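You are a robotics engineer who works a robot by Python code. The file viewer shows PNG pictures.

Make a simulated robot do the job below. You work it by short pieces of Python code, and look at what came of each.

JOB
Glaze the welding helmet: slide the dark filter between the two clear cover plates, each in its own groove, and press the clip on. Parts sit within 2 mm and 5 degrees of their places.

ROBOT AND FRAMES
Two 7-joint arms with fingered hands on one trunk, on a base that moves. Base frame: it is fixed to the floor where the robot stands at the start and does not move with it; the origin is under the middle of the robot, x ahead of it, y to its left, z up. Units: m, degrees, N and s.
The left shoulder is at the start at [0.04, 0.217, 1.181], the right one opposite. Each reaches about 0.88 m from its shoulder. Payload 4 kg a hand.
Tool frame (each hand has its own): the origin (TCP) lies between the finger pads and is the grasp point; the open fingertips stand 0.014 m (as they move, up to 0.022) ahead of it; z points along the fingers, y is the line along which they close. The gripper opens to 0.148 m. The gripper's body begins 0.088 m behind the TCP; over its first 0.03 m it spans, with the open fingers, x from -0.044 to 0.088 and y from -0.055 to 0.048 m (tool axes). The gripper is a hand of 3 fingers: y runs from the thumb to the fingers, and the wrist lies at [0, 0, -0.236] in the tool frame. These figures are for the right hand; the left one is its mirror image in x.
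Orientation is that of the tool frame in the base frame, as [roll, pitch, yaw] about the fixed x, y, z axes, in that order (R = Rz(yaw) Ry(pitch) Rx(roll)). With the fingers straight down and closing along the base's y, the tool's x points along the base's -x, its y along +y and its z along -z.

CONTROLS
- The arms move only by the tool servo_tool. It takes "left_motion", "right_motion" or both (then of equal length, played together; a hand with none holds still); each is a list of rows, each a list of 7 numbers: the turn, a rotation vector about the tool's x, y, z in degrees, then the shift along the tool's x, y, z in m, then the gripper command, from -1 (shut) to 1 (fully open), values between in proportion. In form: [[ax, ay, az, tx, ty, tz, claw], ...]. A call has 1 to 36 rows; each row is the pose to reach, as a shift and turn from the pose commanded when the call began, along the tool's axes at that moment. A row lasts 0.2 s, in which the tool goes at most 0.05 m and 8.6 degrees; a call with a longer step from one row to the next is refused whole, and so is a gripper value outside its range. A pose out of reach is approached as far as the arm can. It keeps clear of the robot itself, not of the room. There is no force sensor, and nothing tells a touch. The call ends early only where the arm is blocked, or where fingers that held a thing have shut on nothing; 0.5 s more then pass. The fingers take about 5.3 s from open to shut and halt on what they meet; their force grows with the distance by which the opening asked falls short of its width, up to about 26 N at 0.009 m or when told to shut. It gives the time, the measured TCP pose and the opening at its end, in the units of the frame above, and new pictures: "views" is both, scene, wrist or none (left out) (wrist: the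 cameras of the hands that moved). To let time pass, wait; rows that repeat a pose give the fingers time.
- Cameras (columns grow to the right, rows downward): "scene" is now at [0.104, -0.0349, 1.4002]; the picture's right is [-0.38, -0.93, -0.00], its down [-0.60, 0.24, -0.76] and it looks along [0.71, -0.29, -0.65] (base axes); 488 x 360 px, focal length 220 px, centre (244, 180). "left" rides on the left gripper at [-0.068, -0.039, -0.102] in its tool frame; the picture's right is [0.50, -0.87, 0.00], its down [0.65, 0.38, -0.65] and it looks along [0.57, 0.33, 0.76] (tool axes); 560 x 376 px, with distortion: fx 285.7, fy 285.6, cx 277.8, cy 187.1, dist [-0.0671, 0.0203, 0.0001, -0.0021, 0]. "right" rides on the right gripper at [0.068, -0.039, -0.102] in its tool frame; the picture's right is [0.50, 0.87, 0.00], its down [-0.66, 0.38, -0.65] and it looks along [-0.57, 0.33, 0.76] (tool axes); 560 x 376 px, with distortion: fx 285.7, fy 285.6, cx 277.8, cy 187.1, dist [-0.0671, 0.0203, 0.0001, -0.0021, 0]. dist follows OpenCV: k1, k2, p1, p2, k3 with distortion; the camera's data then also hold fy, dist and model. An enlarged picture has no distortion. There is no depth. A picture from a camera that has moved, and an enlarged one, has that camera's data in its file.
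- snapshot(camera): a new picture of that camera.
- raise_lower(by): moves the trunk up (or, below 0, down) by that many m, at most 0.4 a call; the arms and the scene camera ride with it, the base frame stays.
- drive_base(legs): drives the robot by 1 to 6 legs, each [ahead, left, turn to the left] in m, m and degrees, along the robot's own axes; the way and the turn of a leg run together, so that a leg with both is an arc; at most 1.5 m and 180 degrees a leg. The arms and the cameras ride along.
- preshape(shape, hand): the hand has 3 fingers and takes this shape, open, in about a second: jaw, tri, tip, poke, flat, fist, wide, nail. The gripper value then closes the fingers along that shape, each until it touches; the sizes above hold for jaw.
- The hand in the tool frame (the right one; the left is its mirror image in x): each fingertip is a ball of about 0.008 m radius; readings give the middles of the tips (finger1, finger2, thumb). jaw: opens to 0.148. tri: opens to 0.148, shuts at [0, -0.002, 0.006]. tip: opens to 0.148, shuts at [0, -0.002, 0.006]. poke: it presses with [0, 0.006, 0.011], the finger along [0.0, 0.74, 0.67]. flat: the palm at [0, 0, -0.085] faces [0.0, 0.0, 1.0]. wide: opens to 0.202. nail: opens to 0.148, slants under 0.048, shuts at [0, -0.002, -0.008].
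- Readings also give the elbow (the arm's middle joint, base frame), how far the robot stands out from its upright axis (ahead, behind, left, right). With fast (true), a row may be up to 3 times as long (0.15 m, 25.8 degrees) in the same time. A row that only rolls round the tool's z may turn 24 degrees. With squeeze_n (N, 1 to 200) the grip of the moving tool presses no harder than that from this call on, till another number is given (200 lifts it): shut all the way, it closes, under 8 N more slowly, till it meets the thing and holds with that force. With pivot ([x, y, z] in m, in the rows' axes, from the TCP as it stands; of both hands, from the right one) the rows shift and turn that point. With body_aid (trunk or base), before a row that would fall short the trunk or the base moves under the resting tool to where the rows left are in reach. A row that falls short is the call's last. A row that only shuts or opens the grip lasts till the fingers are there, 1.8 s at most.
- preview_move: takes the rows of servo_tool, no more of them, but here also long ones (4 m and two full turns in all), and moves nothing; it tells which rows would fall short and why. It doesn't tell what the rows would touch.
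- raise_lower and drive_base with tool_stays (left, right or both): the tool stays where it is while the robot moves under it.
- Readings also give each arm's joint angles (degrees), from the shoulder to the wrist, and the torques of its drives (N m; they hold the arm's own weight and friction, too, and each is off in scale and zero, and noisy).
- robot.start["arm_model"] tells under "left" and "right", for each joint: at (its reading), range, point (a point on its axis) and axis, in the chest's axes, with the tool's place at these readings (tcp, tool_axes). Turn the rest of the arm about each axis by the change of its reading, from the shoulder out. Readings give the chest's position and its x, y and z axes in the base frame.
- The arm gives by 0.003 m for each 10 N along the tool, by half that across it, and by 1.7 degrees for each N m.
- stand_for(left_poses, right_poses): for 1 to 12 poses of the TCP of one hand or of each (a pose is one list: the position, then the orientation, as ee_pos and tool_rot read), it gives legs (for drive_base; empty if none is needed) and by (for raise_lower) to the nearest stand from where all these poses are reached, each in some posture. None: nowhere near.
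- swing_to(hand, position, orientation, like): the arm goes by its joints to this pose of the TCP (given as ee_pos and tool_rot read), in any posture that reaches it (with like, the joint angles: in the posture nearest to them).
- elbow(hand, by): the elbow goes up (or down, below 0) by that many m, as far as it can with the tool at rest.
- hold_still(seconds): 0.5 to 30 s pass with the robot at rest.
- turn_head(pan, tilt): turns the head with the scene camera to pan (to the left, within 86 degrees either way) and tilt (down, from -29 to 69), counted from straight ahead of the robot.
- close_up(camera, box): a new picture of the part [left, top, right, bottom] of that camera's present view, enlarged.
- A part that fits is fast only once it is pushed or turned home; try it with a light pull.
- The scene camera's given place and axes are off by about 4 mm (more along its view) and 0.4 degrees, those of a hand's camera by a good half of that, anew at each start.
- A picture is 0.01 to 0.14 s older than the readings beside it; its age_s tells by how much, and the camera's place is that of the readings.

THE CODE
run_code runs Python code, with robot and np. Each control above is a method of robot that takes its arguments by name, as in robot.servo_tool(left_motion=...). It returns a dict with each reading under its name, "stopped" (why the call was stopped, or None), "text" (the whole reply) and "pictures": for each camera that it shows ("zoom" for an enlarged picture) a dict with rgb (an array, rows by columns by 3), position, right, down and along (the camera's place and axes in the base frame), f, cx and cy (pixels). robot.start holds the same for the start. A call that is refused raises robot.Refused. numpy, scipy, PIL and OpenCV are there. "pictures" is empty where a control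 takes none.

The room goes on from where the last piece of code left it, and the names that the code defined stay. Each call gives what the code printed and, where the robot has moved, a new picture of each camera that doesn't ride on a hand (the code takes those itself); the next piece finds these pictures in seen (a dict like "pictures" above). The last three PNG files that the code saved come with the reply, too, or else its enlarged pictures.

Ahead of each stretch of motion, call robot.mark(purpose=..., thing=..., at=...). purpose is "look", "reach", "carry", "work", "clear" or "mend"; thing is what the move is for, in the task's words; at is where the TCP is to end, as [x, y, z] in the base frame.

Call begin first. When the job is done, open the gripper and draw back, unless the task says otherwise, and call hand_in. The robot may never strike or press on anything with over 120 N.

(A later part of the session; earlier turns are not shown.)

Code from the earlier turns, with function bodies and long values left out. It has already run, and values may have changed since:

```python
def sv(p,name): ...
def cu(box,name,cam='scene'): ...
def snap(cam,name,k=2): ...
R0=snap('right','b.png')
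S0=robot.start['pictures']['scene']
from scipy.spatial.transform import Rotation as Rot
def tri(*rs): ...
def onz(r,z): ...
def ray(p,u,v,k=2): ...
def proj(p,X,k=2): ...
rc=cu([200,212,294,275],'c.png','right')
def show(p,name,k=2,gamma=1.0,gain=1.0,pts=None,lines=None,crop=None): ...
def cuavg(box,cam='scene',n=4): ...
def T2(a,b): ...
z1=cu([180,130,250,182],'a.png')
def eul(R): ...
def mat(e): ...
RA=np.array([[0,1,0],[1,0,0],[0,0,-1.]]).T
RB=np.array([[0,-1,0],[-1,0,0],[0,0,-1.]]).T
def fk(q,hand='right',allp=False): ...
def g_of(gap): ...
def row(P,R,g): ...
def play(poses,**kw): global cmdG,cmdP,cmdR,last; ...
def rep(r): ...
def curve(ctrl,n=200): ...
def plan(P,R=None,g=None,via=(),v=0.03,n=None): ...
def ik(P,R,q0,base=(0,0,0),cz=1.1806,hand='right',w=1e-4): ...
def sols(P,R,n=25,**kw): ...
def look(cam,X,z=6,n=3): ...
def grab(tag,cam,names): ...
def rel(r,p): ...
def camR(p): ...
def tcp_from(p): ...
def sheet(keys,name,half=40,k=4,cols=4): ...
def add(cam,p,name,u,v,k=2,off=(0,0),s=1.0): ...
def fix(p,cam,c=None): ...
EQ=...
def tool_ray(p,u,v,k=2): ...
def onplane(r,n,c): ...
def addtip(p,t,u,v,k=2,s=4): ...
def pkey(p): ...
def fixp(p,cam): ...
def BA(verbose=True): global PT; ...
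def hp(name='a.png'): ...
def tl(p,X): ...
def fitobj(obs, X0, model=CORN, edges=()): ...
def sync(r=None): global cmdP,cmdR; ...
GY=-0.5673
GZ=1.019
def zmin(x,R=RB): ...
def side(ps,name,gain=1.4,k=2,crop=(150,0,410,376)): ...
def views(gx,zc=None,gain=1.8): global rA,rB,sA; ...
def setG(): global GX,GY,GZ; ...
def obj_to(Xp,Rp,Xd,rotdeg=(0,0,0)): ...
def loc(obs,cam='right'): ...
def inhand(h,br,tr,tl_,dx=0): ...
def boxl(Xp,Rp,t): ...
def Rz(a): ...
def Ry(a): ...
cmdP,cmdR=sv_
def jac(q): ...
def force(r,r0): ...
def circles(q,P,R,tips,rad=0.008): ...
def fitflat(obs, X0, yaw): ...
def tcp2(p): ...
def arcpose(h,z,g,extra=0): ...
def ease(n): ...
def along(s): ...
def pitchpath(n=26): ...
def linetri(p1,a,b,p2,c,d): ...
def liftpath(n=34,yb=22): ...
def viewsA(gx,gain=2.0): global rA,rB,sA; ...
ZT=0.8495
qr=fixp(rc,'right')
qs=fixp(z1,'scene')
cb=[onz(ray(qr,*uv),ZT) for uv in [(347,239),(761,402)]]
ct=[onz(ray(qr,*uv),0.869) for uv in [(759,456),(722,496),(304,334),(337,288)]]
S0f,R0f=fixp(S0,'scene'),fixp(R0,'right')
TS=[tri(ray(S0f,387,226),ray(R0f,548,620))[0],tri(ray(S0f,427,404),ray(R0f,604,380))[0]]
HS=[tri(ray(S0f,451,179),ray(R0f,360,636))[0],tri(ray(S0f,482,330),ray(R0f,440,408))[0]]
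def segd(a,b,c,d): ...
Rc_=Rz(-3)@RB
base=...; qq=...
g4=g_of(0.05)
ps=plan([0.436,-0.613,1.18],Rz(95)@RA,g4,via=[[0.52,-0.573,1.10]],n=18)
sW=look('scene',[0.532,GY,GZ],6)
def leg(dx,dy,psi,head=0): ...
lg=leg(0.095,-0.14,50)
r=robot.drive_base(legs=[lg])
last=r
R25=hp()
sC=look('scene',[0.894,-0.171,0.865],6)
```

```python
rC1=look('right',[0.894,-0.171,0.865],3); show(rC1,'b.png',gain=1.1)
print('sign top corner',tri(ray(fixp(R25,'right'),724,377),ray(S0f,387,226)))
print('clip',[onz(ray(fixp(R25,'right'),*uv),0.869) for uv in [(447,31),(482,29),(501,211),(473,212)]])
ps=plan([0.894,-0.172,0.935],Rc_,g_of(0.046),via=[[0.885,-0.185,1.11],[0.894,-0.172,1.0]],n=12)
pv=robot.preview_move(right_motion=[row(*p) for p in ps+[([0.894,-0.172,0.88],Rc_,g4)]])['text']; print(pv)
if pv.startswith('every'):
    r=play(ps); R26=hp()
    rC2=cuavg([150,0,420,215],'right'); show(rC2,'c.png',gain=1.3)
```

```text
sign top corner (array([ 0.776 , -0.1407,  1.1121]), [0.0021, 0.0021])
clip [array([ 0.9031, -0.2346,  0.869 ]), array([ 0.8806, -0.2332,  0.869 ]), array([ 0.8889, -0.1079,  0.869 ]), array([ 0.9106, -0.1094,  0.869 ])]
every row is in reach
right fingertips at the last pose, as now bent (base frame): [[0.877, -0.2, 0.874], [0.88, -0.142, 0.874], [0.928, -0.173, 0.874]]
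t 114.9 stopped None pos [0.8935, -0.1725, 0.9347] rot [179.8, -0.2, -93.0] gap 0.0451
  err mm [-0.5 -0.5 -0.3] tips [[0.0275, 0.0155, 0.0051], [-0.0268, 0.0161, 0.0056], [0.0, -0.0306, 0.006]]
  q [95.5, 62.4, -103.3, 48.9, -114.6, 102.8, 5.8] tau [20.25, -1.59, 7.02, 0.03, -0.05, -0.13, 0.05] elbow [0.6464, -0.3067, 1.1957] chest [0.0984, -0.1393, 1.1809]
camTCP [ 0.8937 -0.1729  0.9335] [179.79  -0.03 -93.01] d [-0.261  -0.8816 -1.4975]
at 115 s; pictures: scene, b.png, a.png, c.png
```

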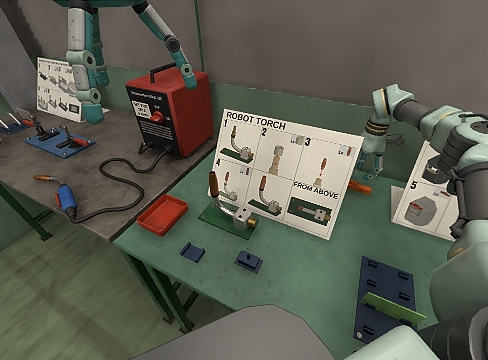

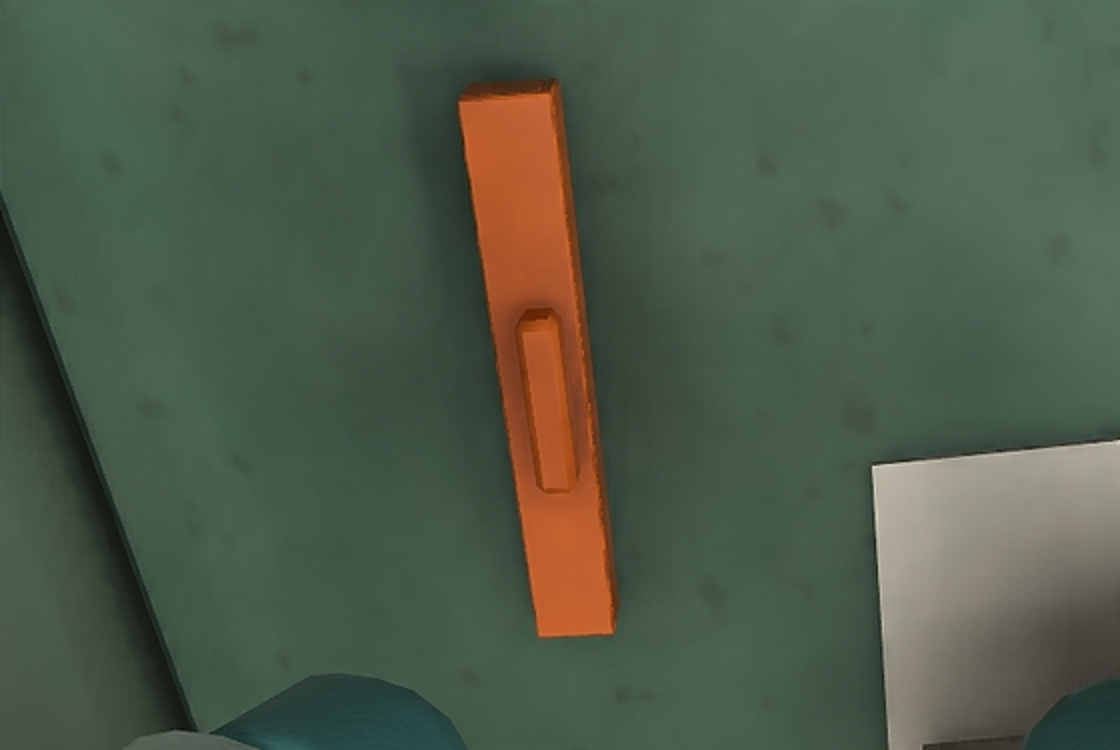

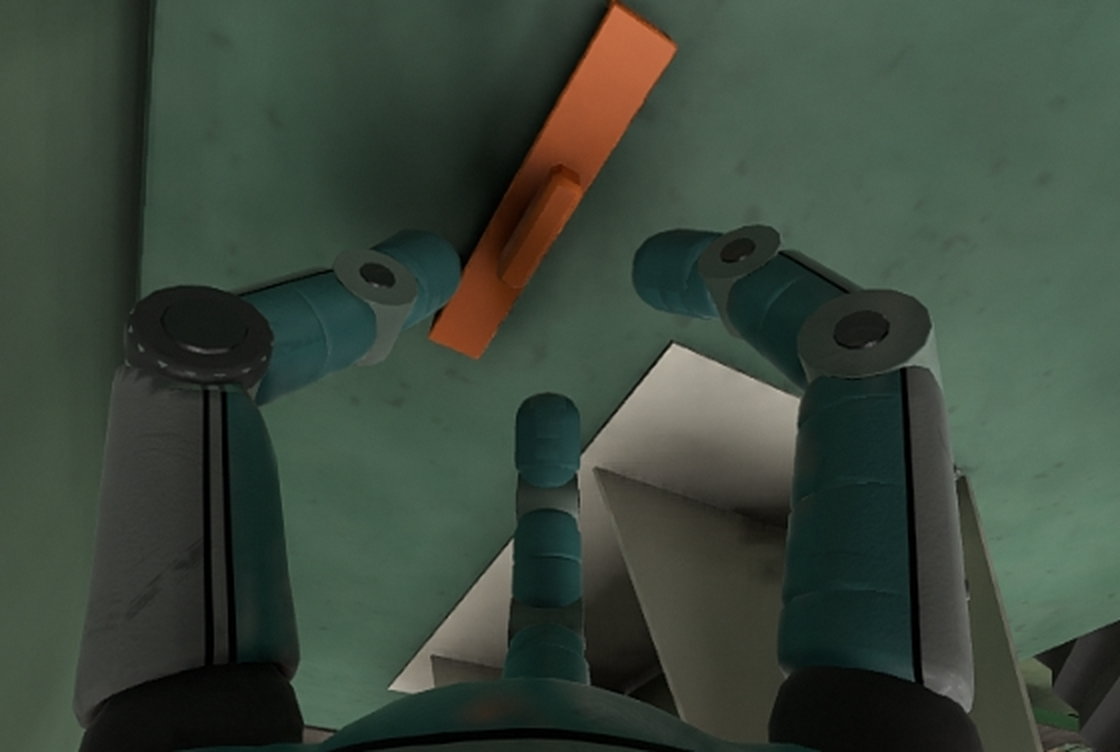

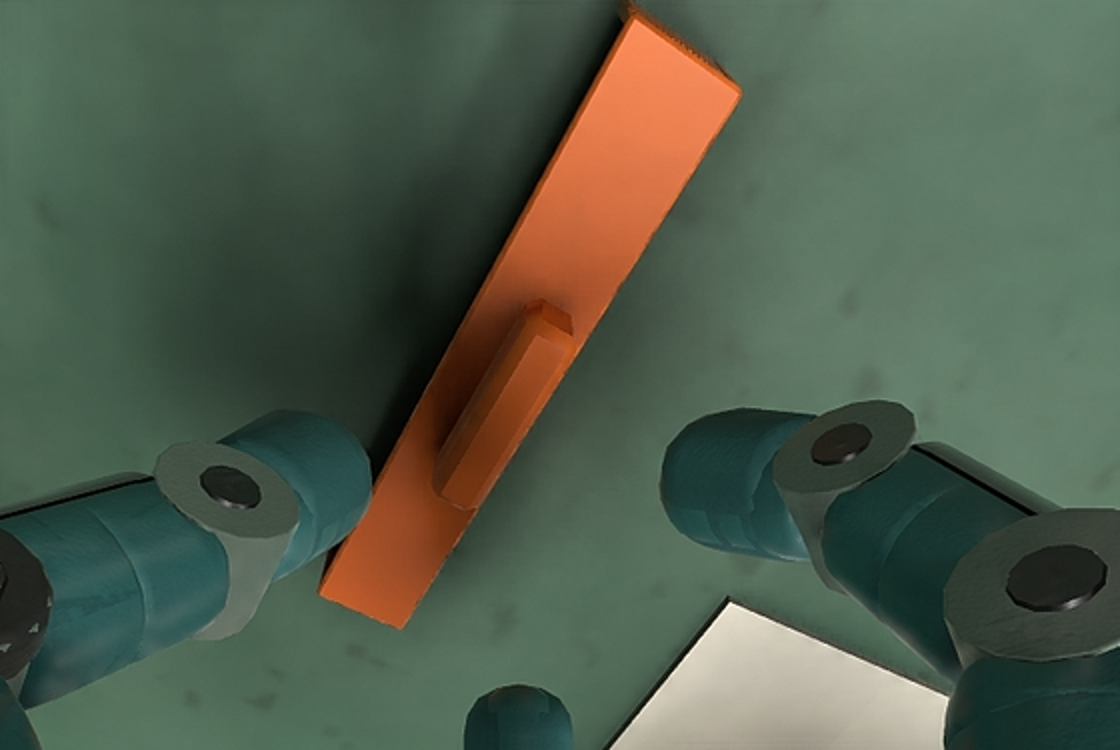

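```python
CO={'clipB':[(rC2,(635,15)),(rC1,(459,100))],'cFR':[(rC2,(742,93)),(rC1,(552,96)),(rc,(337,290))],'cFL':[(rC2,(401,630)),(rC1,(613,634)),(rc,(759,456))],'cBL':[(rC2,(319,595)),(rC1,(538,636)),(rc,(722,496))],
'tBR':[(rC2,(537,337)),(rC1,(524,335))],'tFR':[(rC2,(564,351)),(rC1,(554,333)),(rc,(481,410))],'tFL':[(rC2,(468,510)),(rC1,(570,491))],'tBL':[(rC2,(444,499)),(rC1,(542,492)),(rc,(590,466))],'foot':[(rC2,(729,602)),(rC1,(872,465)),(rc,(787,217))]}
for k,l in CO.items():
    for p,uv in l: add('right',p,k,*uv,s=1.5)
add('scene',sC,'clipB',706,366); add('scene',sC,'cFR',699,404); add('scene',sC,'clipA',677,452)
EQ.append((2,['clipB','cFR','cFL','cBL'])); EQ.append((2,['tBR','tFR','tFL','tBL']))
BA(list(CO)+['clipA']); setG()
ctop=np.mean([PT[k] for k in ['clipB','cFR','cFL','cBL']],0); ttop=np.mean([PT[k] for k in ['tBR','tFR','tFL','tBL']],0)
v=PT['cFL']+PT['cBL']-PT['cFR']-PT['clipB']; cyaw=np.degrees(np.arctan2(-v[0],v[1])); CL=np.linalg.norm(v)/2; CW=np.linalg.norm(PT['cBL']+PT['clipB']-PT['cFR']-PT['cFL'])/2
print(ctop,ttop,cyaw,CL,CW,Rz(-cyaw)@(ttop-ctop))
P,R=tcp2(R26); print('tcp',P,(P-cmdP)*1e3,'top in tool',R.T@(ctop-P),R.T@(ttop-P))
q=fixp(rC1,'right'); print('tab w',np.linalg.norm(onz(ray(q,517,335),ttop[2]-.002)-onz(ray(q,561,332),ttop[2]-.002)))
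print('frame outer',PT['wallback_out'],2*(PT['wallback_out'][1]-GY),PT['r4b+'],PT['brow'])
```

```text
scene [ 0.4416  3.2066 -3.4893 -0.0985  0.1379  0.5017 -0.032 ] [0.9823 1.1135 0.9607 0.0803 0.0722 0.044  0.0963]
right [ 1.9917 -0.6443 -4.0248  0.0255  0.0399 -0.0067 -0.1284] [0.2747 0.2959 0.4523 0.0498 0.0553 0.0571 0.0907]
[(0.8148, [-0.13, -0.33, -0.72, 0.0, -0.0, -0.01]), (1.4146, [0.27, -0.05, -0.34, -0.01, -0.0, 0.02]), (0.9976, [-0.32, 0.85, 0.83, -0.02, 0.0, -0.02]), (1.1796, [-0.16, -0.1, -0.77, 0.01, -0.0, 0.01]), (1.041, [-0.24, 0.36, 0.7, 0.02, -0.02, 0.02]), (1.0767, [1.06, -0.55, -0.48, 0.03, 0.04, 0.01]), (1.1778, [0.48, -0.18, -0.29, 0.0, 0.01, -0.01]), (1.2004, [0.66, -0.64, 0.05, 0.0, -0.0, 0.02]), (1.1817, [-0.01, -0.1, 0.04, -0.02, 0.03, -0.02]), (1.2811, [-0.69, 0.27, 0.14, -0.02, -0.03, -0.04]), (1.0354, [0.52, 0.5, -0.28, -0.01, 0.0, 0.03])]
rms 0.5986850260967181 [('right', 'tFR', array([-3. ,  0.4]))]
cBL [ 0.9114 -0.1092  0.8679] [0.6 0.6 0.7]
cFL [ 0.8912 -0.1081  0.8679] [0.6 0.6 0.7]
cFR [ 0.8841 -0.2333  0.8679] [0.5 0.4 0.7]
clipA [ 0.8844 -0.2333  0.8495] [1.  0.5 0.9]
clipB [ 0.9042 -0.2345  0.8679] [0.5 0.4 0.7]
foot [ 0.8185 -0.1396  0.8516] [0.6 0.5 0.8]
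tBL [ 0.8995 -0.1531  0.8821] [0.6 0.6 0.8]
tBR [ 0.8976 -0.189   0.8821] [0.6 0.5 0.8]
tFL [ 0.8937 -0.1526  0.8821] [0.6 0.6 0.8]
tFR [ 0.8918 -0.1887  0.882 ] [0.6 0.5 0.8]
[np.float64(0.5379876431021752), np.float64(0.5323376431021752), np.float64(0.5266376431021752)] -0.569509340884516 1.020696348950899
[ 0.8977 -0.1713  0.8679] [ 0.8957 -0.1708  0.8821] -3.2574585757920316 0.12546927858495963 0.02017693915146822 [-0.0021  0.0003  0.0142]
tcp [ 0.8932 -0.1729  0.934 ] [-0.8097 -0.9395 -0.9559] top in tool [-0.002  -0.0047  0.0661] [-0.0023 -0.0025  0.052 ]
tab w 0.010326069832199067
frame outer [ 0.541  -0.5096  1.0205] 0.11989057850686557 [ 0.523  -0.5149  0.9792] [ 0.5422 -0.5036  1.0305]
at 115 s; pictures: none, as the robot has not moved
```

```python
Rg=Rz(cyaw)@RB
want=np.array([ttop[0],ttop[1],ctop[2]])-Rg@[0,-0.0038,0.0143]
tgt=cmdP+(want-P); print(tgt)
rfree=last
r=play(plan(tgt,Rg,g_of(0.036),n=8)); print(force(r,rfree)); R27=hp()
rC3=cuavg([150,0,450,260],'right'); show(rC3,'c.png',gain=1.5)
sC2=look('scene',[0.894,-0.171,0.875],6); show(sC2,'b.png',gain=1.3)
```

```text
[ 0.8927 -0.1697  0.8831]
t 117.0 stopped None pos [0.8932, -0.1709, 0.8834] rot [179.8, -0.2, -93.1] gap 0.0351
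  err mm [ 0.5267 -1.2311  0.263 ] tips [[0.0227, 0.0132, 0.006], [-0.0215, 0.0129, 0.0056], [0.0003, -0.026, 0.0065]]
  q [87.6, 61.5, -100.6, 47.6, -111.0, 95.5, 8.8] tau [20.68, 0.5, 6.63, -0.17, -0.1, -0.06, 0.02] elbow [0.6472, -0.3022, 1.1697] chest [0.0984, -0.1395, 1.1809]
(array([ 1.5235,  0.4817, -1.3081]), array([ 0.2757,  1.2262, -0.2214,  0.1123,  0.1468, -0.0872, -0.03  ]))
camTCP [ 0.8914 -0.1695  0.8819] [179.8   -0.13 -93.01] d [-1.2297  0.2135 -1.2545]
at 117 s; pictures: scene, a.png, c.png, b.png
```

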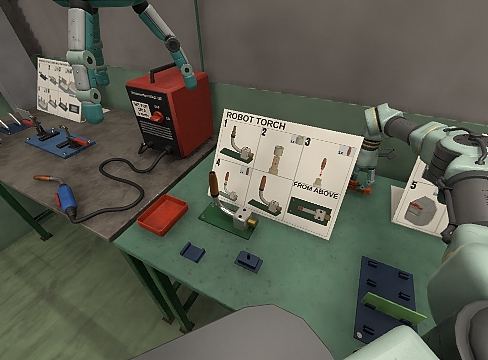

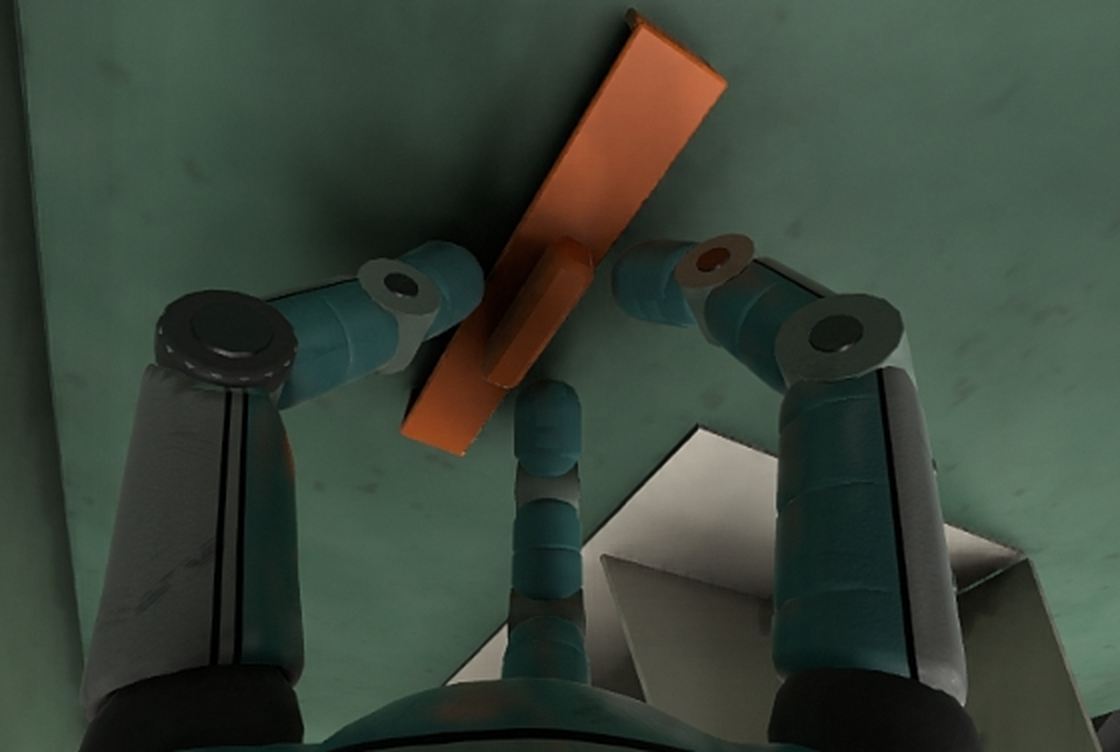

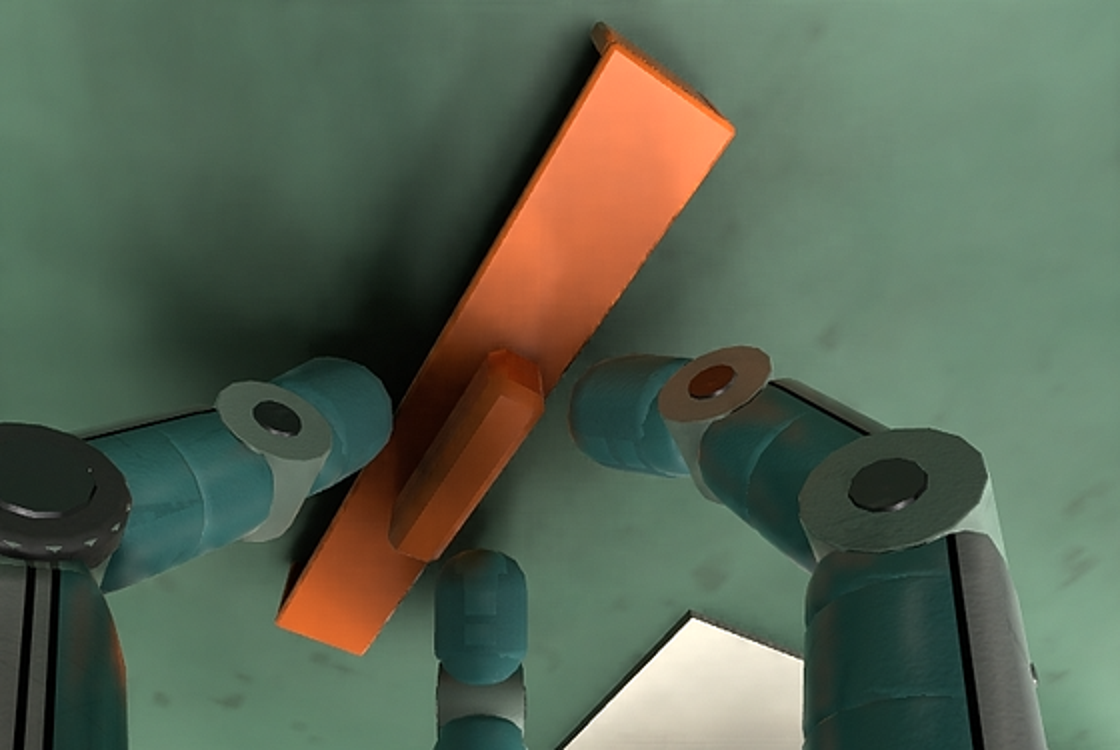

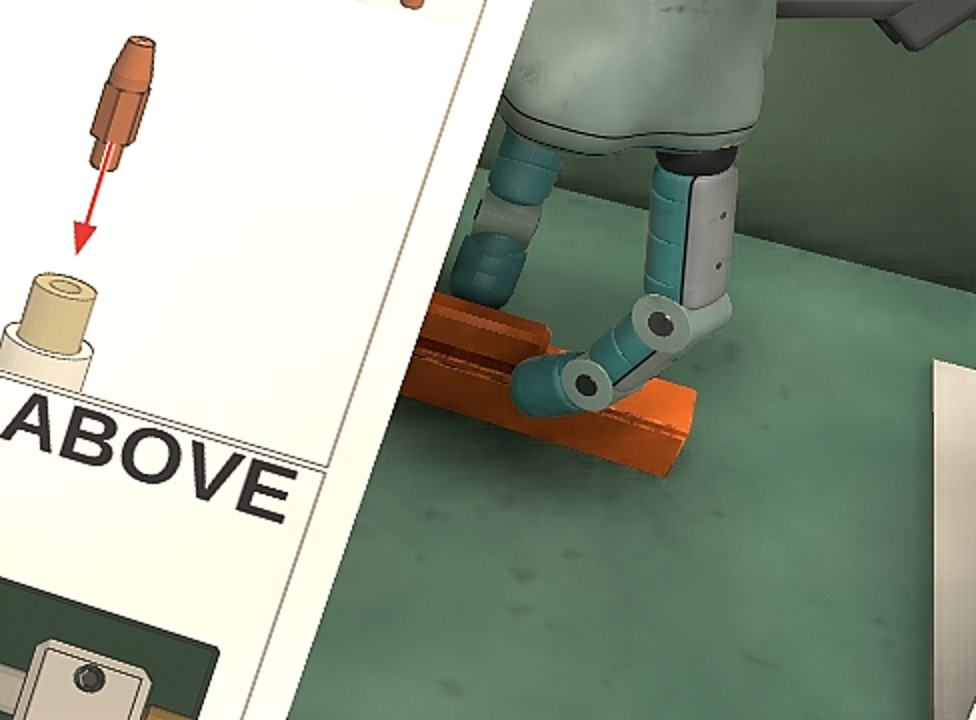

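```python
CH=0.0185
CM={'BR':[CW/2,-CL/2,0],'FR':[-CW/2,-CL/2,0],'FL':[-CW/2,CL/2,0],'BL':[CW/2,CL/2,0]}
for k in ['tBR','tFR','tFL','tBL']: CM[k]=Rz(-cyaw)@(PT[k]-ctop)
def clipfit(obs,p):
    P,R=tcp2(p); X,Rk=fitobj(obs,P+R@[0,-0.005,0.014],model=CM); print('in tool',R.T@(X-P),'rel rot',np.degrees(Rot.from_matrix(RB@R.T@Rk).as_rotvec())); return X,Rk,R.T@(X-P)
X,Rk,m=clipfit([(rC3,'right','BR',615,47),(rC3,'right','FR',736,132),(rC3,'right','FL',363,656),(rC3,'right','BL',276,622),(rC3,'right','tBR',498,396),(rC3,'right','tFL',428,561),(rC3,'right','tBL',398,551)],rC3)
if 0.0125<m[2]<0.0153 and abs(m[1]+0.006)<0.002:
    r=play([(cmdP,cmdR,-1.0)],squeeze_n=12); print(force(r,rfree))
    CB=[150,0,450,260]; c1=cuavg(CB,'right'); show(c1,'c.png',gain=1.5)
```

```text
obj [ 0.897  -0.1706  0.8668] rot deg [ 0.0469  1.3826 -3.1671] sd [0.0721 0.0956 0.1693] [0.1353 0.3179 0.0625] res [1.3 1.3 2.7 3.7 2.5 3.9 1.8] []
in tool [ 0.0009 -0.0057  0.0151] rel rot [ 0.1391  1.1881 -0.1565]
t 118.8 stopped None pos [0.8932, -0.1709, 0.8837] rot [179.8, -0.2, -93.0] gap 0.0117
  err mm [ 0.5267 -1.2311  0.563 ] tips [[0.006, 0.0076, 0.0046], [-0.0053, 0.0067, 0.003], [0.0003, -0.0155, 0.0058]]
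  q [87.6, 61.5, -100.7, 47.6, -111.1, 95.6, 8.8] tau [21.27, 0.64, 6.29, -0.25, -0.01, 0.03, 0.02] elbow [0.6472, -0.3022, 1.1697] chest [0.0983, -0.1395, 1.1809]
(array([ 2.041 ,  0.2229, -1.9505]), array([ 0.7243,  1.2675, -0.599 ,  0.0171,  0.2098, -0.1099, -0.03  ]))
at 119 s; pictures: scene, c.png
```

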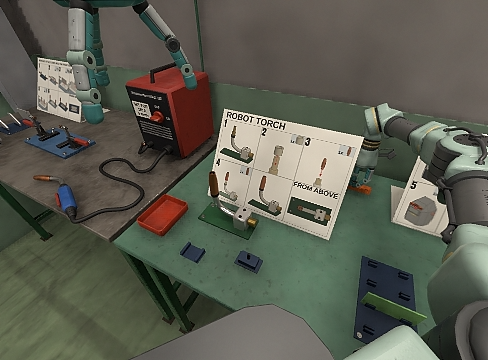

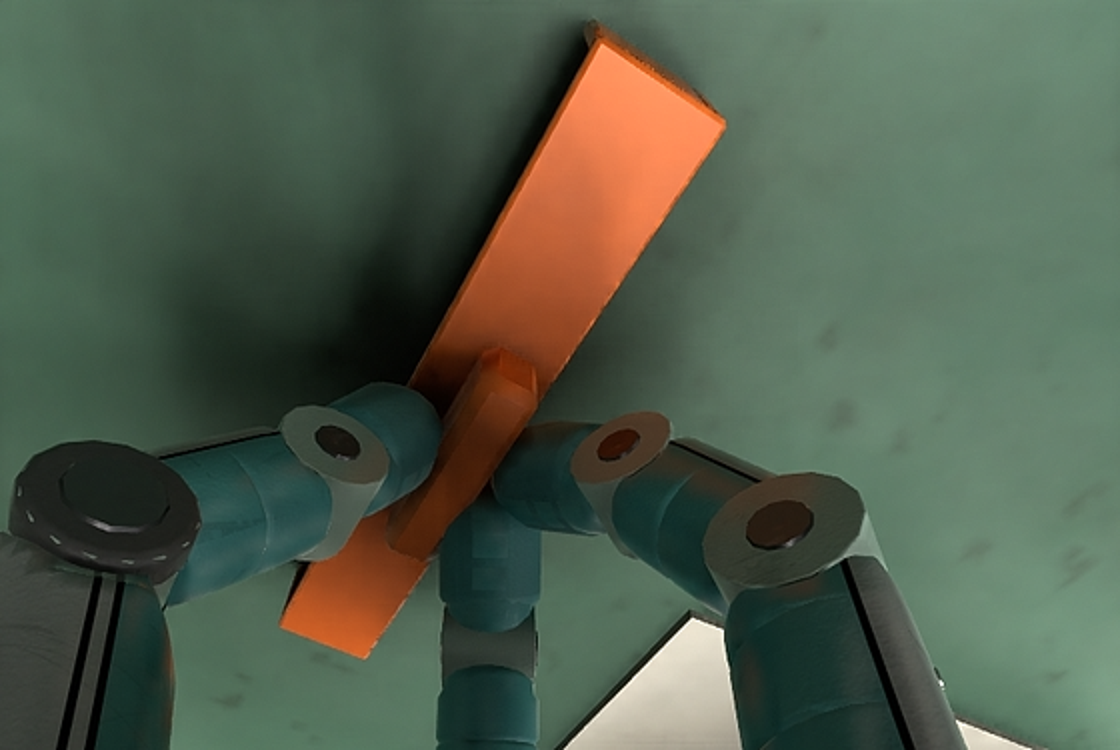

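```python
robot.mark(purpose='mend',thing='clip',at=[float(cmdP[0]),float(cmdP[1]),float(cmdP[2]-0.002)])
go=g_of(0.026); Pl=cmdP+[0,0,-0.002]
r=play([(cmdP,cmdR,go),(cmdP+[0,0,-0.001],cmdR,go),(Pl,cmdR,go),(Pl,cmdR,go),(Pl,cmdR,-1.0)],squeeze_n=14); print(force(r,rfree))
c1=cuavg(CB,'right'); show(c1,'c.png',gain=1.5)
```

```text
t 122.1 stopped None pos [0.8927, -0.1696, 0.8827] rot [179.9, -0.2, -93.0] gap 0.0133
  err mm [0.0267 0.0689 1.563 ] tips [[0.0054, 0.0037, 0.0069], [-0.0061, 0.0036, 0.0063], [-0.0007, -0.0201, 0.0054]]
  q [87.3, 61.4, -100.5, 47.4, -110.9, 95.3, 8.8] tau [19.61, 1.39, 5.52, -0.43, -0.28, -0.13, -0.03] elbow [0.6469, -0.3022, 1.1667] chest [0.098, -0.1388, 1.1814]
(array([2.1241, 1.4249, 1.3332]), array([ 0.5996,  1.474 , -0.501 ,  0.0746,  0.2134, -0.1171, -0.08  ]))
at 122 s; pictures: scene, c.png
```

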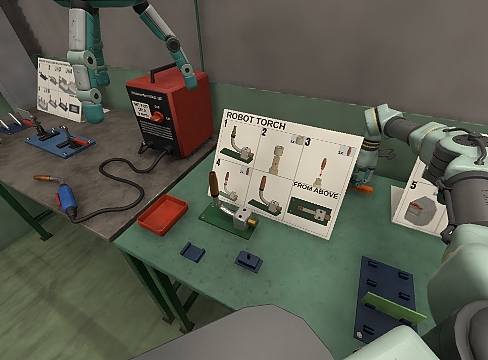

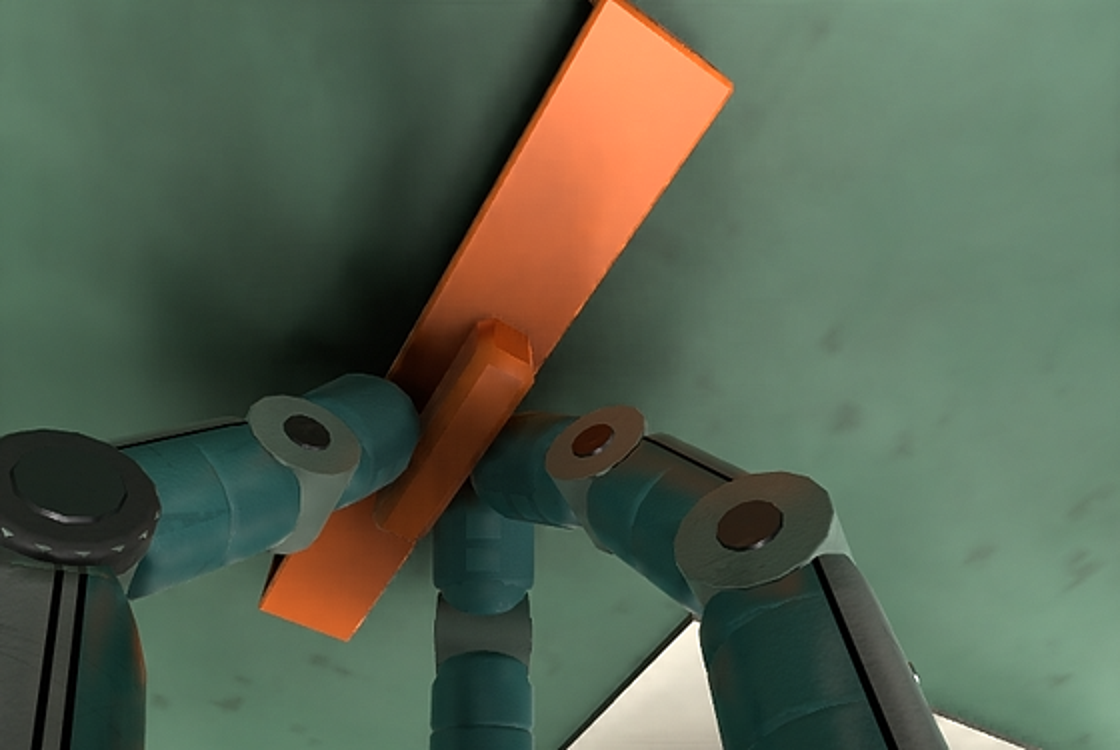

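```python
robot.mark(purpose='carry',thing='clip',at=[0.522,-0.569,1.055])
r=play(plan(cmdP+[0,0,0.03],n=6))
c2=cuavg(CB,'right'); show(c2,'c.png',gain=1.5)
sC2=look('scene',[0.894,-0.171,0.90],6); show(sC2,'b.png',gain=1.3)
```

```text
t 124.3 stopped None pos [0.8933, -0.1691, 0.9105] rot [179.8, -0.2, -93.1] gap 0.0132
  err mm [ 0.6267  0.5689 -0.637 ] tips [[0.0054, 0.0037, 0.0069], [-0.0061, 0.0036, 0.0063], [-0.0007, -0.0201, 0.0054]]
  q [91.7, 62.0, -101.8, 48.6, -113.1, 99.5, 7.6] tau [21.93, -0.77, 6.24, -0.57, -0.04, 0.09, -0.05] elbow [0.6483, -0.3055, 1.1827] chest [0.099, -0.1381, 1.1814]
at 124 s; pictures: scene, c.png, b.png
```

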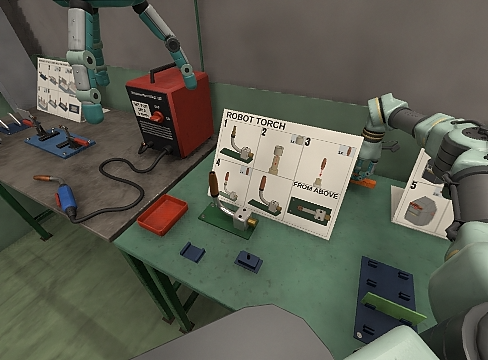

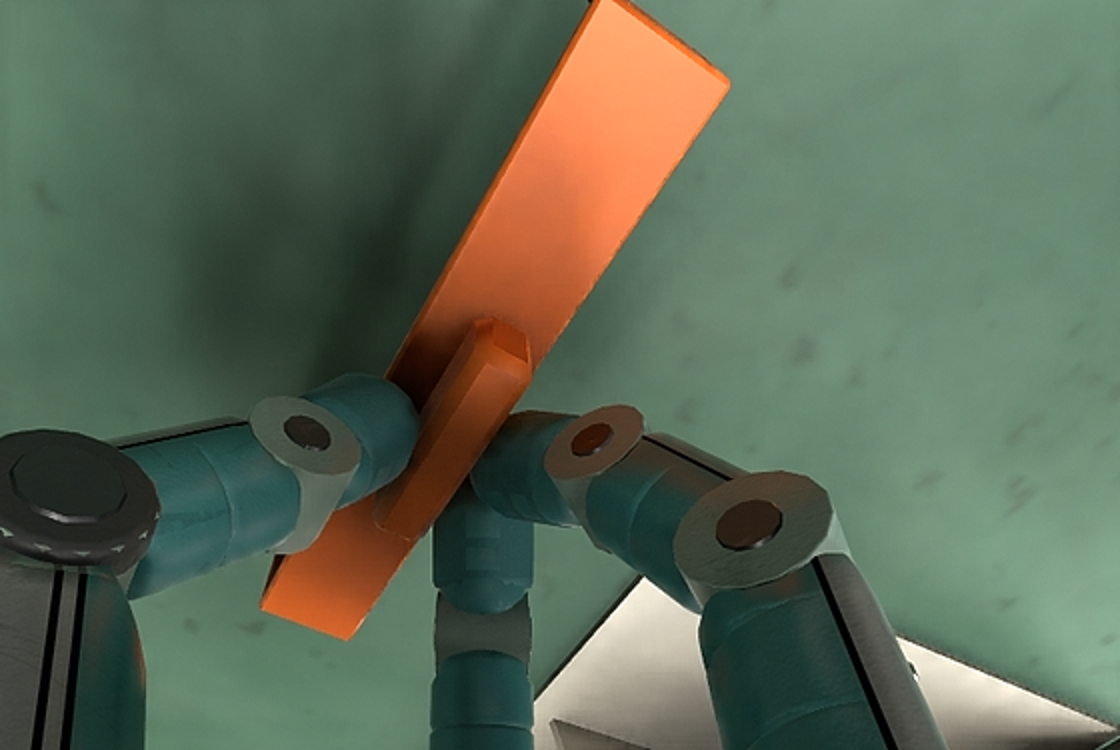

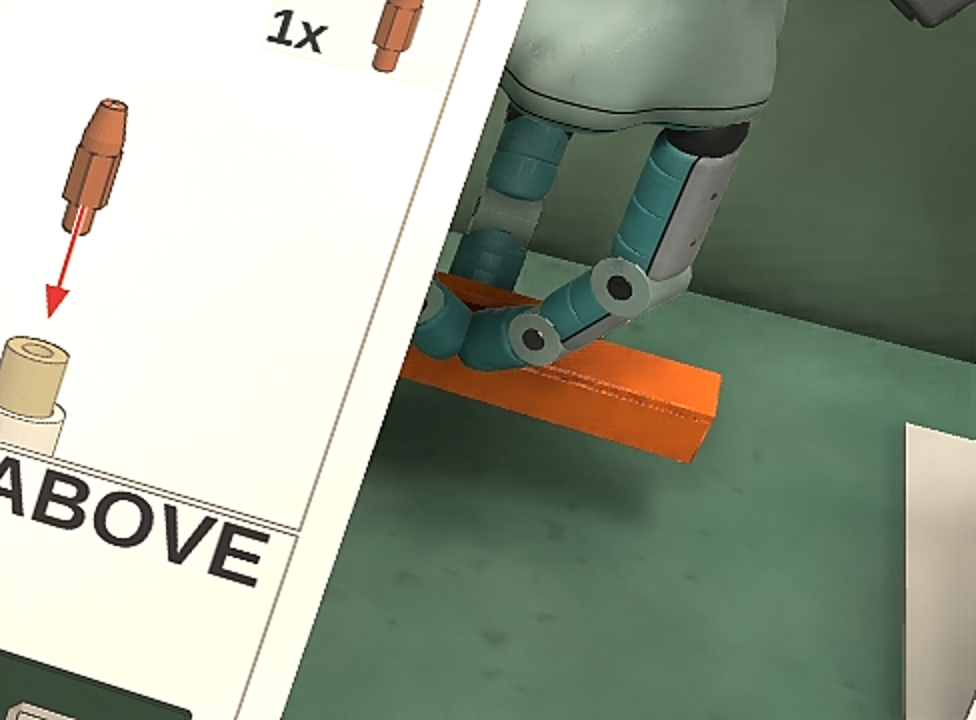

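```python
TS[0]=np.array([0.772,-0.139,1.115])
SPH=[([0,0,-0.105],0.058),([0.074,-0.043,-0.112],0.024),([0,0,-0.17],0.045),([0,0,-0.236],0.062),([0.042,0.024,-0.04],0.014),([-0.042,0.024,-0.04],0.014),([0,-0.052,-0.04],0.014),([0.06,-0.01,0.023],0.016),([-0.052,-0.01,0.023],0.016)]
uu=np.linspace(0,1,40)[:,None]
TP=np.concatenate([TS[1]+(TS[0]-TS[1])*uu+[0,y,0] for y in np.linspace(0,0.1,11)]); HP=np.concatenate([HS[1]+(HS[0]-HS[1])*uu-[0,y,0] for y in np.linspace(0,0.15,16)])
ps=plan([0.68,-0.28,1.05],RB,via=[[0.87,-0.18,0.945],[0.80,-0.225,0.975],[0.74,-0.26,1.015]],n=22)
for p in ps[::2]:
    print(np.round(p[0],3),[round(min(np.linalg.norm(S-(p[0]+p[1]@np.array(c)),axis=1).min()-rad for c,rad in SPH),3) for S in (TP,HP)])
print(robot.preview_move(right_motion=[row(*p) for p in ps])['text'])
```

```text
[ 0.892 -0.17   0.912] [np.float64(0.066), np.float64(0.048)]
[ 0.885 -0.174  0.922] [np.float64(0.063), np.float64(0.039)]
[ 0.87  -0.181  0.938] [np.float64(0.06), np.float64(0.024)]
[ 0.848 -0.194  0.954] [np.float64(0.049), np.float64(0.013)]
[ 0.82  -0.212  0.967] [np.float64(0.039), np.float64(0.015)]
[ 0.791 -0.23   0.982] [np.float64(0.038), np.float64(0.022)]
[ 0.763 -0.247  1.   ] [np.float64(0.05), np.float64(0.053)]
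[ 0.735 -0.26   1.017] [np.float64(0.063), np.float64(0.085)]
[ 0.71  -0.269  1.032] [np.float64(0.064), np.float64(0.113)]
[ 0.692 -0.276  1.043] [np.float64(0.071), np.float64(0.135)]
[ 0.681 -0.28   1.049] [np.float64(0.077), np.float64(0.146)]
every row is in reach
right fingertips at the last pose, as now bent (base frame): [[0.676, -0.285, 1.044], [0.676, -0.274, 1.044], [0.7, -0.28, 1.045]]
at 124 s; pictures: scene
```

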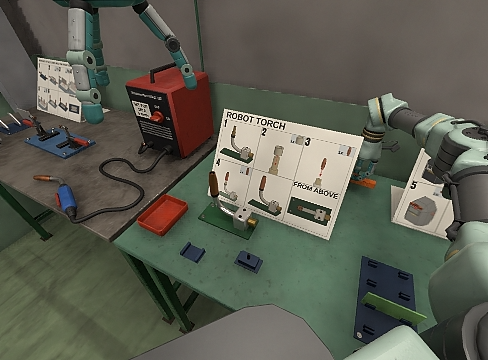

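```python
ps=plan([0.68,-0.28,1.05],RB,via=[[0.855,-0.17,0.925],[0.79,-0.225,0.965],[0.735,-0.262,1.015]],n=22)
cl=np.array([[min(np.linalg.norm(S-(p[0]+p[1]@np.array(c)),axis=1).min()-rad for c,rad in SPH) for S in (TP,HP)] for p in ps]); print(cl.min(0))
assert cl.min()>0.024
r=play(ps)
c3=cuavg(CB,'right'); show(c3,'c.png',gain=1.5)
```

```text
[0.0323 0.0159]
Traceback (most recent call last):
  File "code88", line 3, in <module>
    assert cl.min()>0.024
           ^^^^^^^^^^^^^^
AssertionError
at 124 s; pictures: none, as the robot has not moved
```

```python
from scipy.spatial import cKDTree
KD=cKDTree(np.r_[TP,HP])
def clear(ps): return min(KD.query(p[0]+p[1]@np.array(c))[0]-rad for p in ps for c,rad in SPH)
best=[]
for x1 in (0.82,0.84,0.86):
  for y1 in (-0.17,-0.18):
    for z1_ in (0.93,0.97,1.02,1.06):
      for x2,y2 in ((0.79,-0.225),(0.80,-0.24),(0.77,-0.23)):
        via=[[x1,y1,z1_],[x2,y2,(z1_*2+1.05)/3]]
        best.append((clear(plan([0.68,-0.28,1.05],RB,via=via,n=22)),via))
best.sort(key=lambda a:-a[0]); print(best[:5])
if best[0][0]>0.026:
    r=play(plan([0.68,-0.28,1.05],RB,via=best[0][1],n=22))
    c3=cuavg(CB,'right'); show(c3,'c.png',gain=1.5)
```

```text
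[(0.03158854624551738, [[0.86, -0.17, 1.06], [0.8, -0.24, 1.0566666666666666]]), (0.027940652241573487, [[0.86, -0.17, 1.02], [0.8, -0.24, 1.03]]), (0.02746779031457324, [[0.84, -0.18, 1.06], [0.8, -0.24, 1.0566666666666666]]), (0.027213005223038454, [[0.86, -0.18, 1.06], [0.8, -0.24, 1.0566666666666666]]), (0.025526197604471217, [[0.86, -0.18, 1.02], [0.79, -0.225, 1.03]])]
t 129.0 stopped None pos [0.6796, -0.2797, 1.0505] rot [179.8, -0.2, -90.2] gap 0.0132
  err mm [-0.4  0.3  0.5] tips [[0.0054, 0.0037, 0.0069], [-0.0056, 0.0028, 0.0056], [-0.0007, -0.0201, 0.0054]]
  q [126.7, 97.2, -101.0, 113.8, -148.6, 154.1, 2.6] tau [6.08, -9.22, 8.59, 0.4, -0.18, 0.11, -0.06] elbow [0.5531, -0.499, 1.1695] chest [0.0989, -0.1399, 1.1803]
at 129 s; pictures: scene, c.png
```

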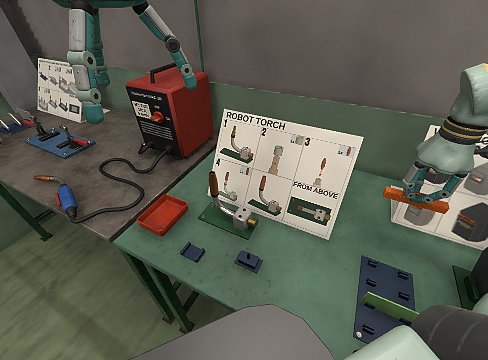

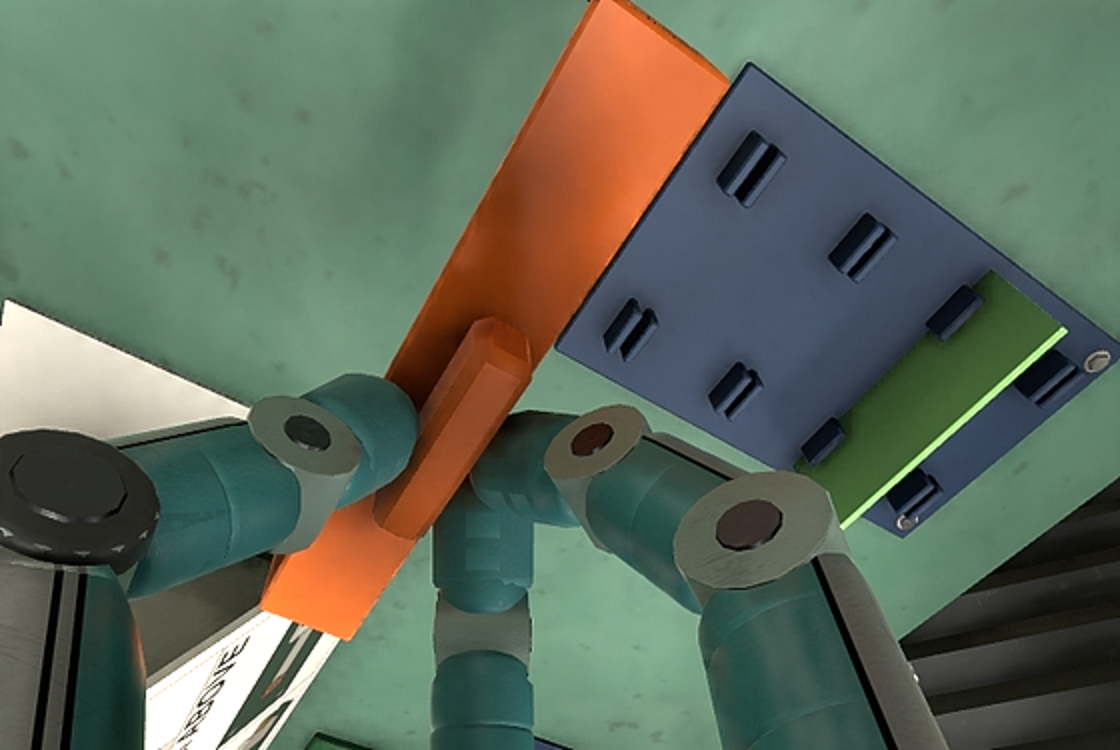

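```python
r=robot.elbow(hand='right',by=0.08); last=r; rep(r)
if r['right_elbow'][2]>1.22:
    bx,by_,hd=r['robot x, y, heading']; lg=leg(0.06-bx,-0.08-by_,-hd,hd); print(lg)
    r=robot.drive_base(legs=[lg],tool_stays='right'); last=r; print(r['text']); rep(r)
    c4=cuavg(CB,'right'); show(c4,'c.png',gain=1.5)
    sW=look('scene',[0.532,GY,GZ],6); show(fixp(sW,'scene'),'a.png',gain=1.8,pts=[PT['brow'],PT['Rbrow'],PT['crest']])
```

```text
t 131.7 stopped None pos [0.6792, -0.28, 1.0507] rot [-180.0, 0.0, -90.1] gap 0.0132
  err mm [-0.8  0.   0.7] tips [[0.0054, 0.0037, 0.0069], [-0.0056, 0.0028, 0.0056], [-0.0007, -0.0201, 0.0054]]
  q [46.2, 104.8, -35.7, 114.1, -116.1, 118.1, 24.4] tau [4.9, 11.44, 9.02, -1.08, 0.01, -0.09, 0.03] elbow [0.5279, -0.5156, 1.2485] chest [0.0987, -0.1398, 1.1799]
[-0.007228098586656685, 0.07427505040768347, -49.1]
t: 132.9
left_ee_pos: [0.4175, 0.1748, 1.3035]
left_tool_rot: [179.9, -0.2, -135.2]
left_finger_gap: 0.148
left_shape: jaw
left_fingertips: [[-0.0703, 0.0409, 0.0064], [0.0711, 0.0412, 0.0068], [0.0002, -0.0821, 0.0055]]
left_joint angles: [137.4, 2.5, -103.0, 60.0, -92.8, 133.1, -80.6]
left_joint torques: [15.1, 1.94, 3.25, -2.65, 0.06, -0.23, 0.07]
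left_elbow: [0.1506, 0.213, 1.4456]
right_ee_pos: [0.6786, -0.2801, 1.0507]
right_tool_rot: [179.9, 0.0, -90.0]
right_finger_gap: 0.0132
right_shape: jaw
right_fingertips: [[0.0054, 0.0037, 0.0069], [-0.0056, 0.0028, 0.0056], [-0.0007, -0.0201, 0.0054]]
right_joint angles: [32.7, 93.5, -14.8, 110.8, -130.1, 133.7, 15.9]
right_joint torques: [8.33, 13.01, 9.03, -0.37, -0.17, 0.06, -0.05]
right_elbow: [0.535, -0.5069, 1.2107]
trunk travel left (down, up): [-0.353, 0.153]
robot x, y, heading: [0.0883, -0.1355, 44.6]
stands out: [0.547, 0.276, 0.276, 0.649]
chest position: [0.0923, -0.1361, 1.1806]
chest axes: [[0.7096, 0.7046, -0.0031], [-0.7046, 0.7096, 0.0025], [0.004, 0.0004, 1.0]]
head pan, tilt: [-22.2, 40.1]
cut short: leg 1
t 132.9 stopped None pos [0.6786, -0.2801, 1.0507] rot [179.9, 0.0, -90.0] gap 0.0132
  err mm [-1.4 -0.1  0.7] tips [[0.0054, 0.0037, 0.0069], [-0.0056, 0.0028, 0.0056], [-0.0007, -0.0201, 0.0054]]
  q [32.7, 93.5, -14.8, 110.8, -130.1, 133.7, 15.9] tau [8.33, 13.01, 9.03, -0.37, -0.17, 0.06, -0.05] elbow [0.535, -0.5069, 1.2107] chest [0.0923, -0.1361, 1.1806]
at 133 s; pictures: scene, c.png, a.png
```

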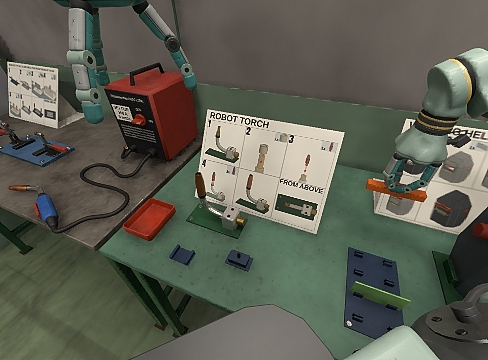

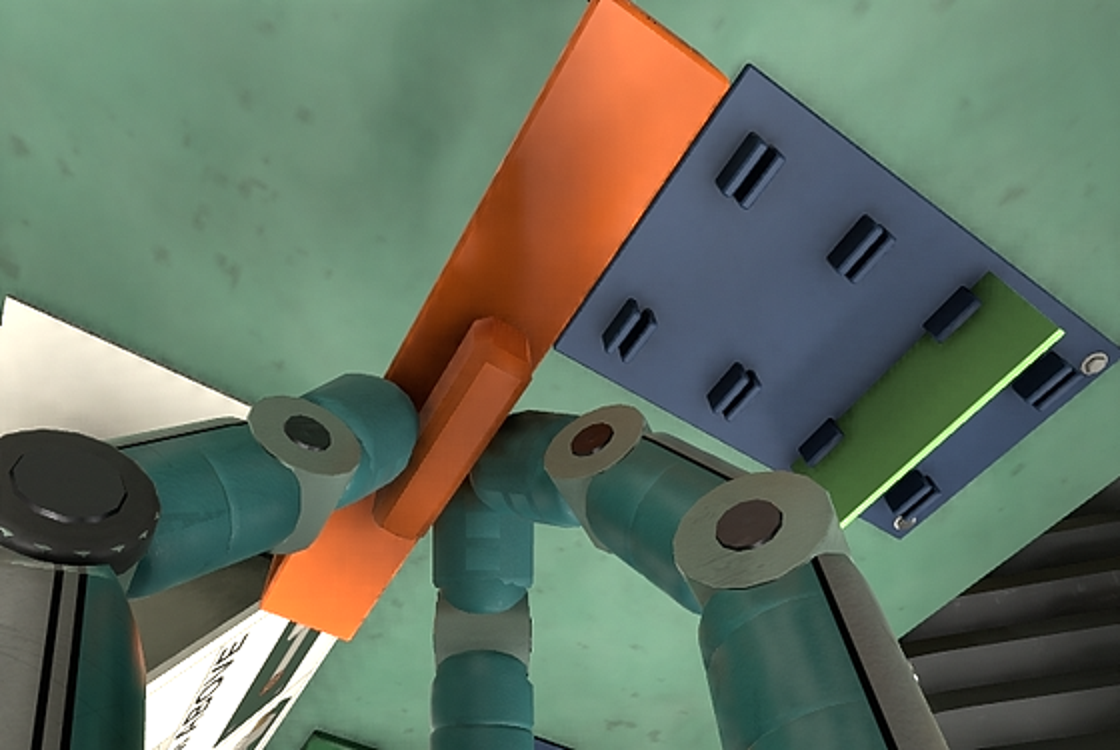

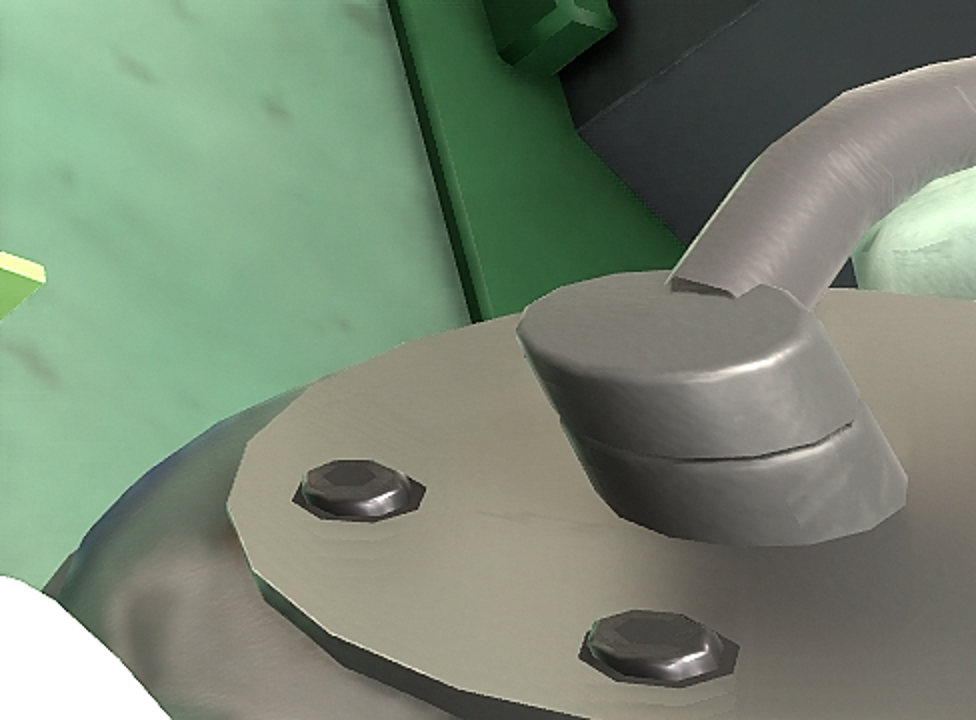

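```python
c5=cuavg([130,-10,450,260],'right') if False else snap('right','a.png')
X,Rk,m=clipfit([(c4,'right','FR',730,82),(c4,'right','FL',348,641),(c4,'right','BL',261,607),(c4,'right','tBR',484,364),(c4,'right','tFL',413,540),(c4,'right','tBL',384,531),(c4,'right','BR','BL',597,8),(c4,'right','BR','FR',632,9)],c4)
ps=plan([0.505,-0.565,1.075],RB,via=[[0.56,-0.35,1.06],[0.49,-0.46,1.07]],n=26)
print(robot.preview_move(right_motion=[row(*p) for p in ps+[([0.522,-0.565,1.068],RB,-1.0),([0.522,-0.565,1.05],RB,-1.0),([0.527,-0.569,1.09],RB,-1.0)]])['text'])
qq=np.array(last['right_joint angles']); base=last['robot x, y, heading']
for p in ps:
    qq,e,el=ik(p[0],p[1],qq,base=base); print(np.round(qq),round(e,3),el,np.round(p[0],3))
```

```text
Traceback (most recent call last):
  File "code91", line 2, in <module>
    X,Rk,m=clipfit([(c4,'right','FR',730,82),(c4,'right','FL',348,641),(c4,'right','BL',261,607),(c4,'right','tBR',484,364),(c4,'right','tFL',413,540),(c4,'right','tBL',384,531),(c4,'right','BR','BL',597,8),(c4,'right','BR','FR',632,9)],c4)
           ~~~~~~~^^^^^^^^^^^^^^^^^^^^^^^^^^^^^^^^^^^^^^^^^^^^^^^^^^^^^^^^^^^^^^^^^^^^^^^^^^^^^^^^^^^^^^^^^^^^^^^^^^^^^^^^^^^^^^^^^^^^^^^^^^^^^^^^^^^^^^^^^^^^^^^^^^^^^^^^^^^^^^^^^^^^^^^^^^^^^^^^^^^^^^^^^^^^^^^^^^^^^^^^^^^^^^^^^^^^^^^^^^^^^^
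  File "code84", line 5, in clipfit
    P,R=tcp2(p); X,Rk=fitobj(obs,P+R@[0,-0.005,0.014],model=CM); print('in tool',R.T@(X-P),'rel rot',np.degrees(Rot.from_matrix(RB@R.T@Rk).as_rotvec())); return X,Rk,R.T@(X-P)
                      ~~~~~~^^^^^^^^^^^^^^^^^^^^^^^^^^^^^^^^^^^
  File "code26", line 7, in fitobj
    O=[(ray(fixp(p,c),u,v),np.array(model[n] if isinstance(n,str) else n),0.00025 if c=='scene' else 0.00012) for p,c,n,u,v in obs]
                                                                                                                  ^^^^^^^^^
ValueError: too many values to unpack (expected 5)
at 133 s; pictures: a.png
```

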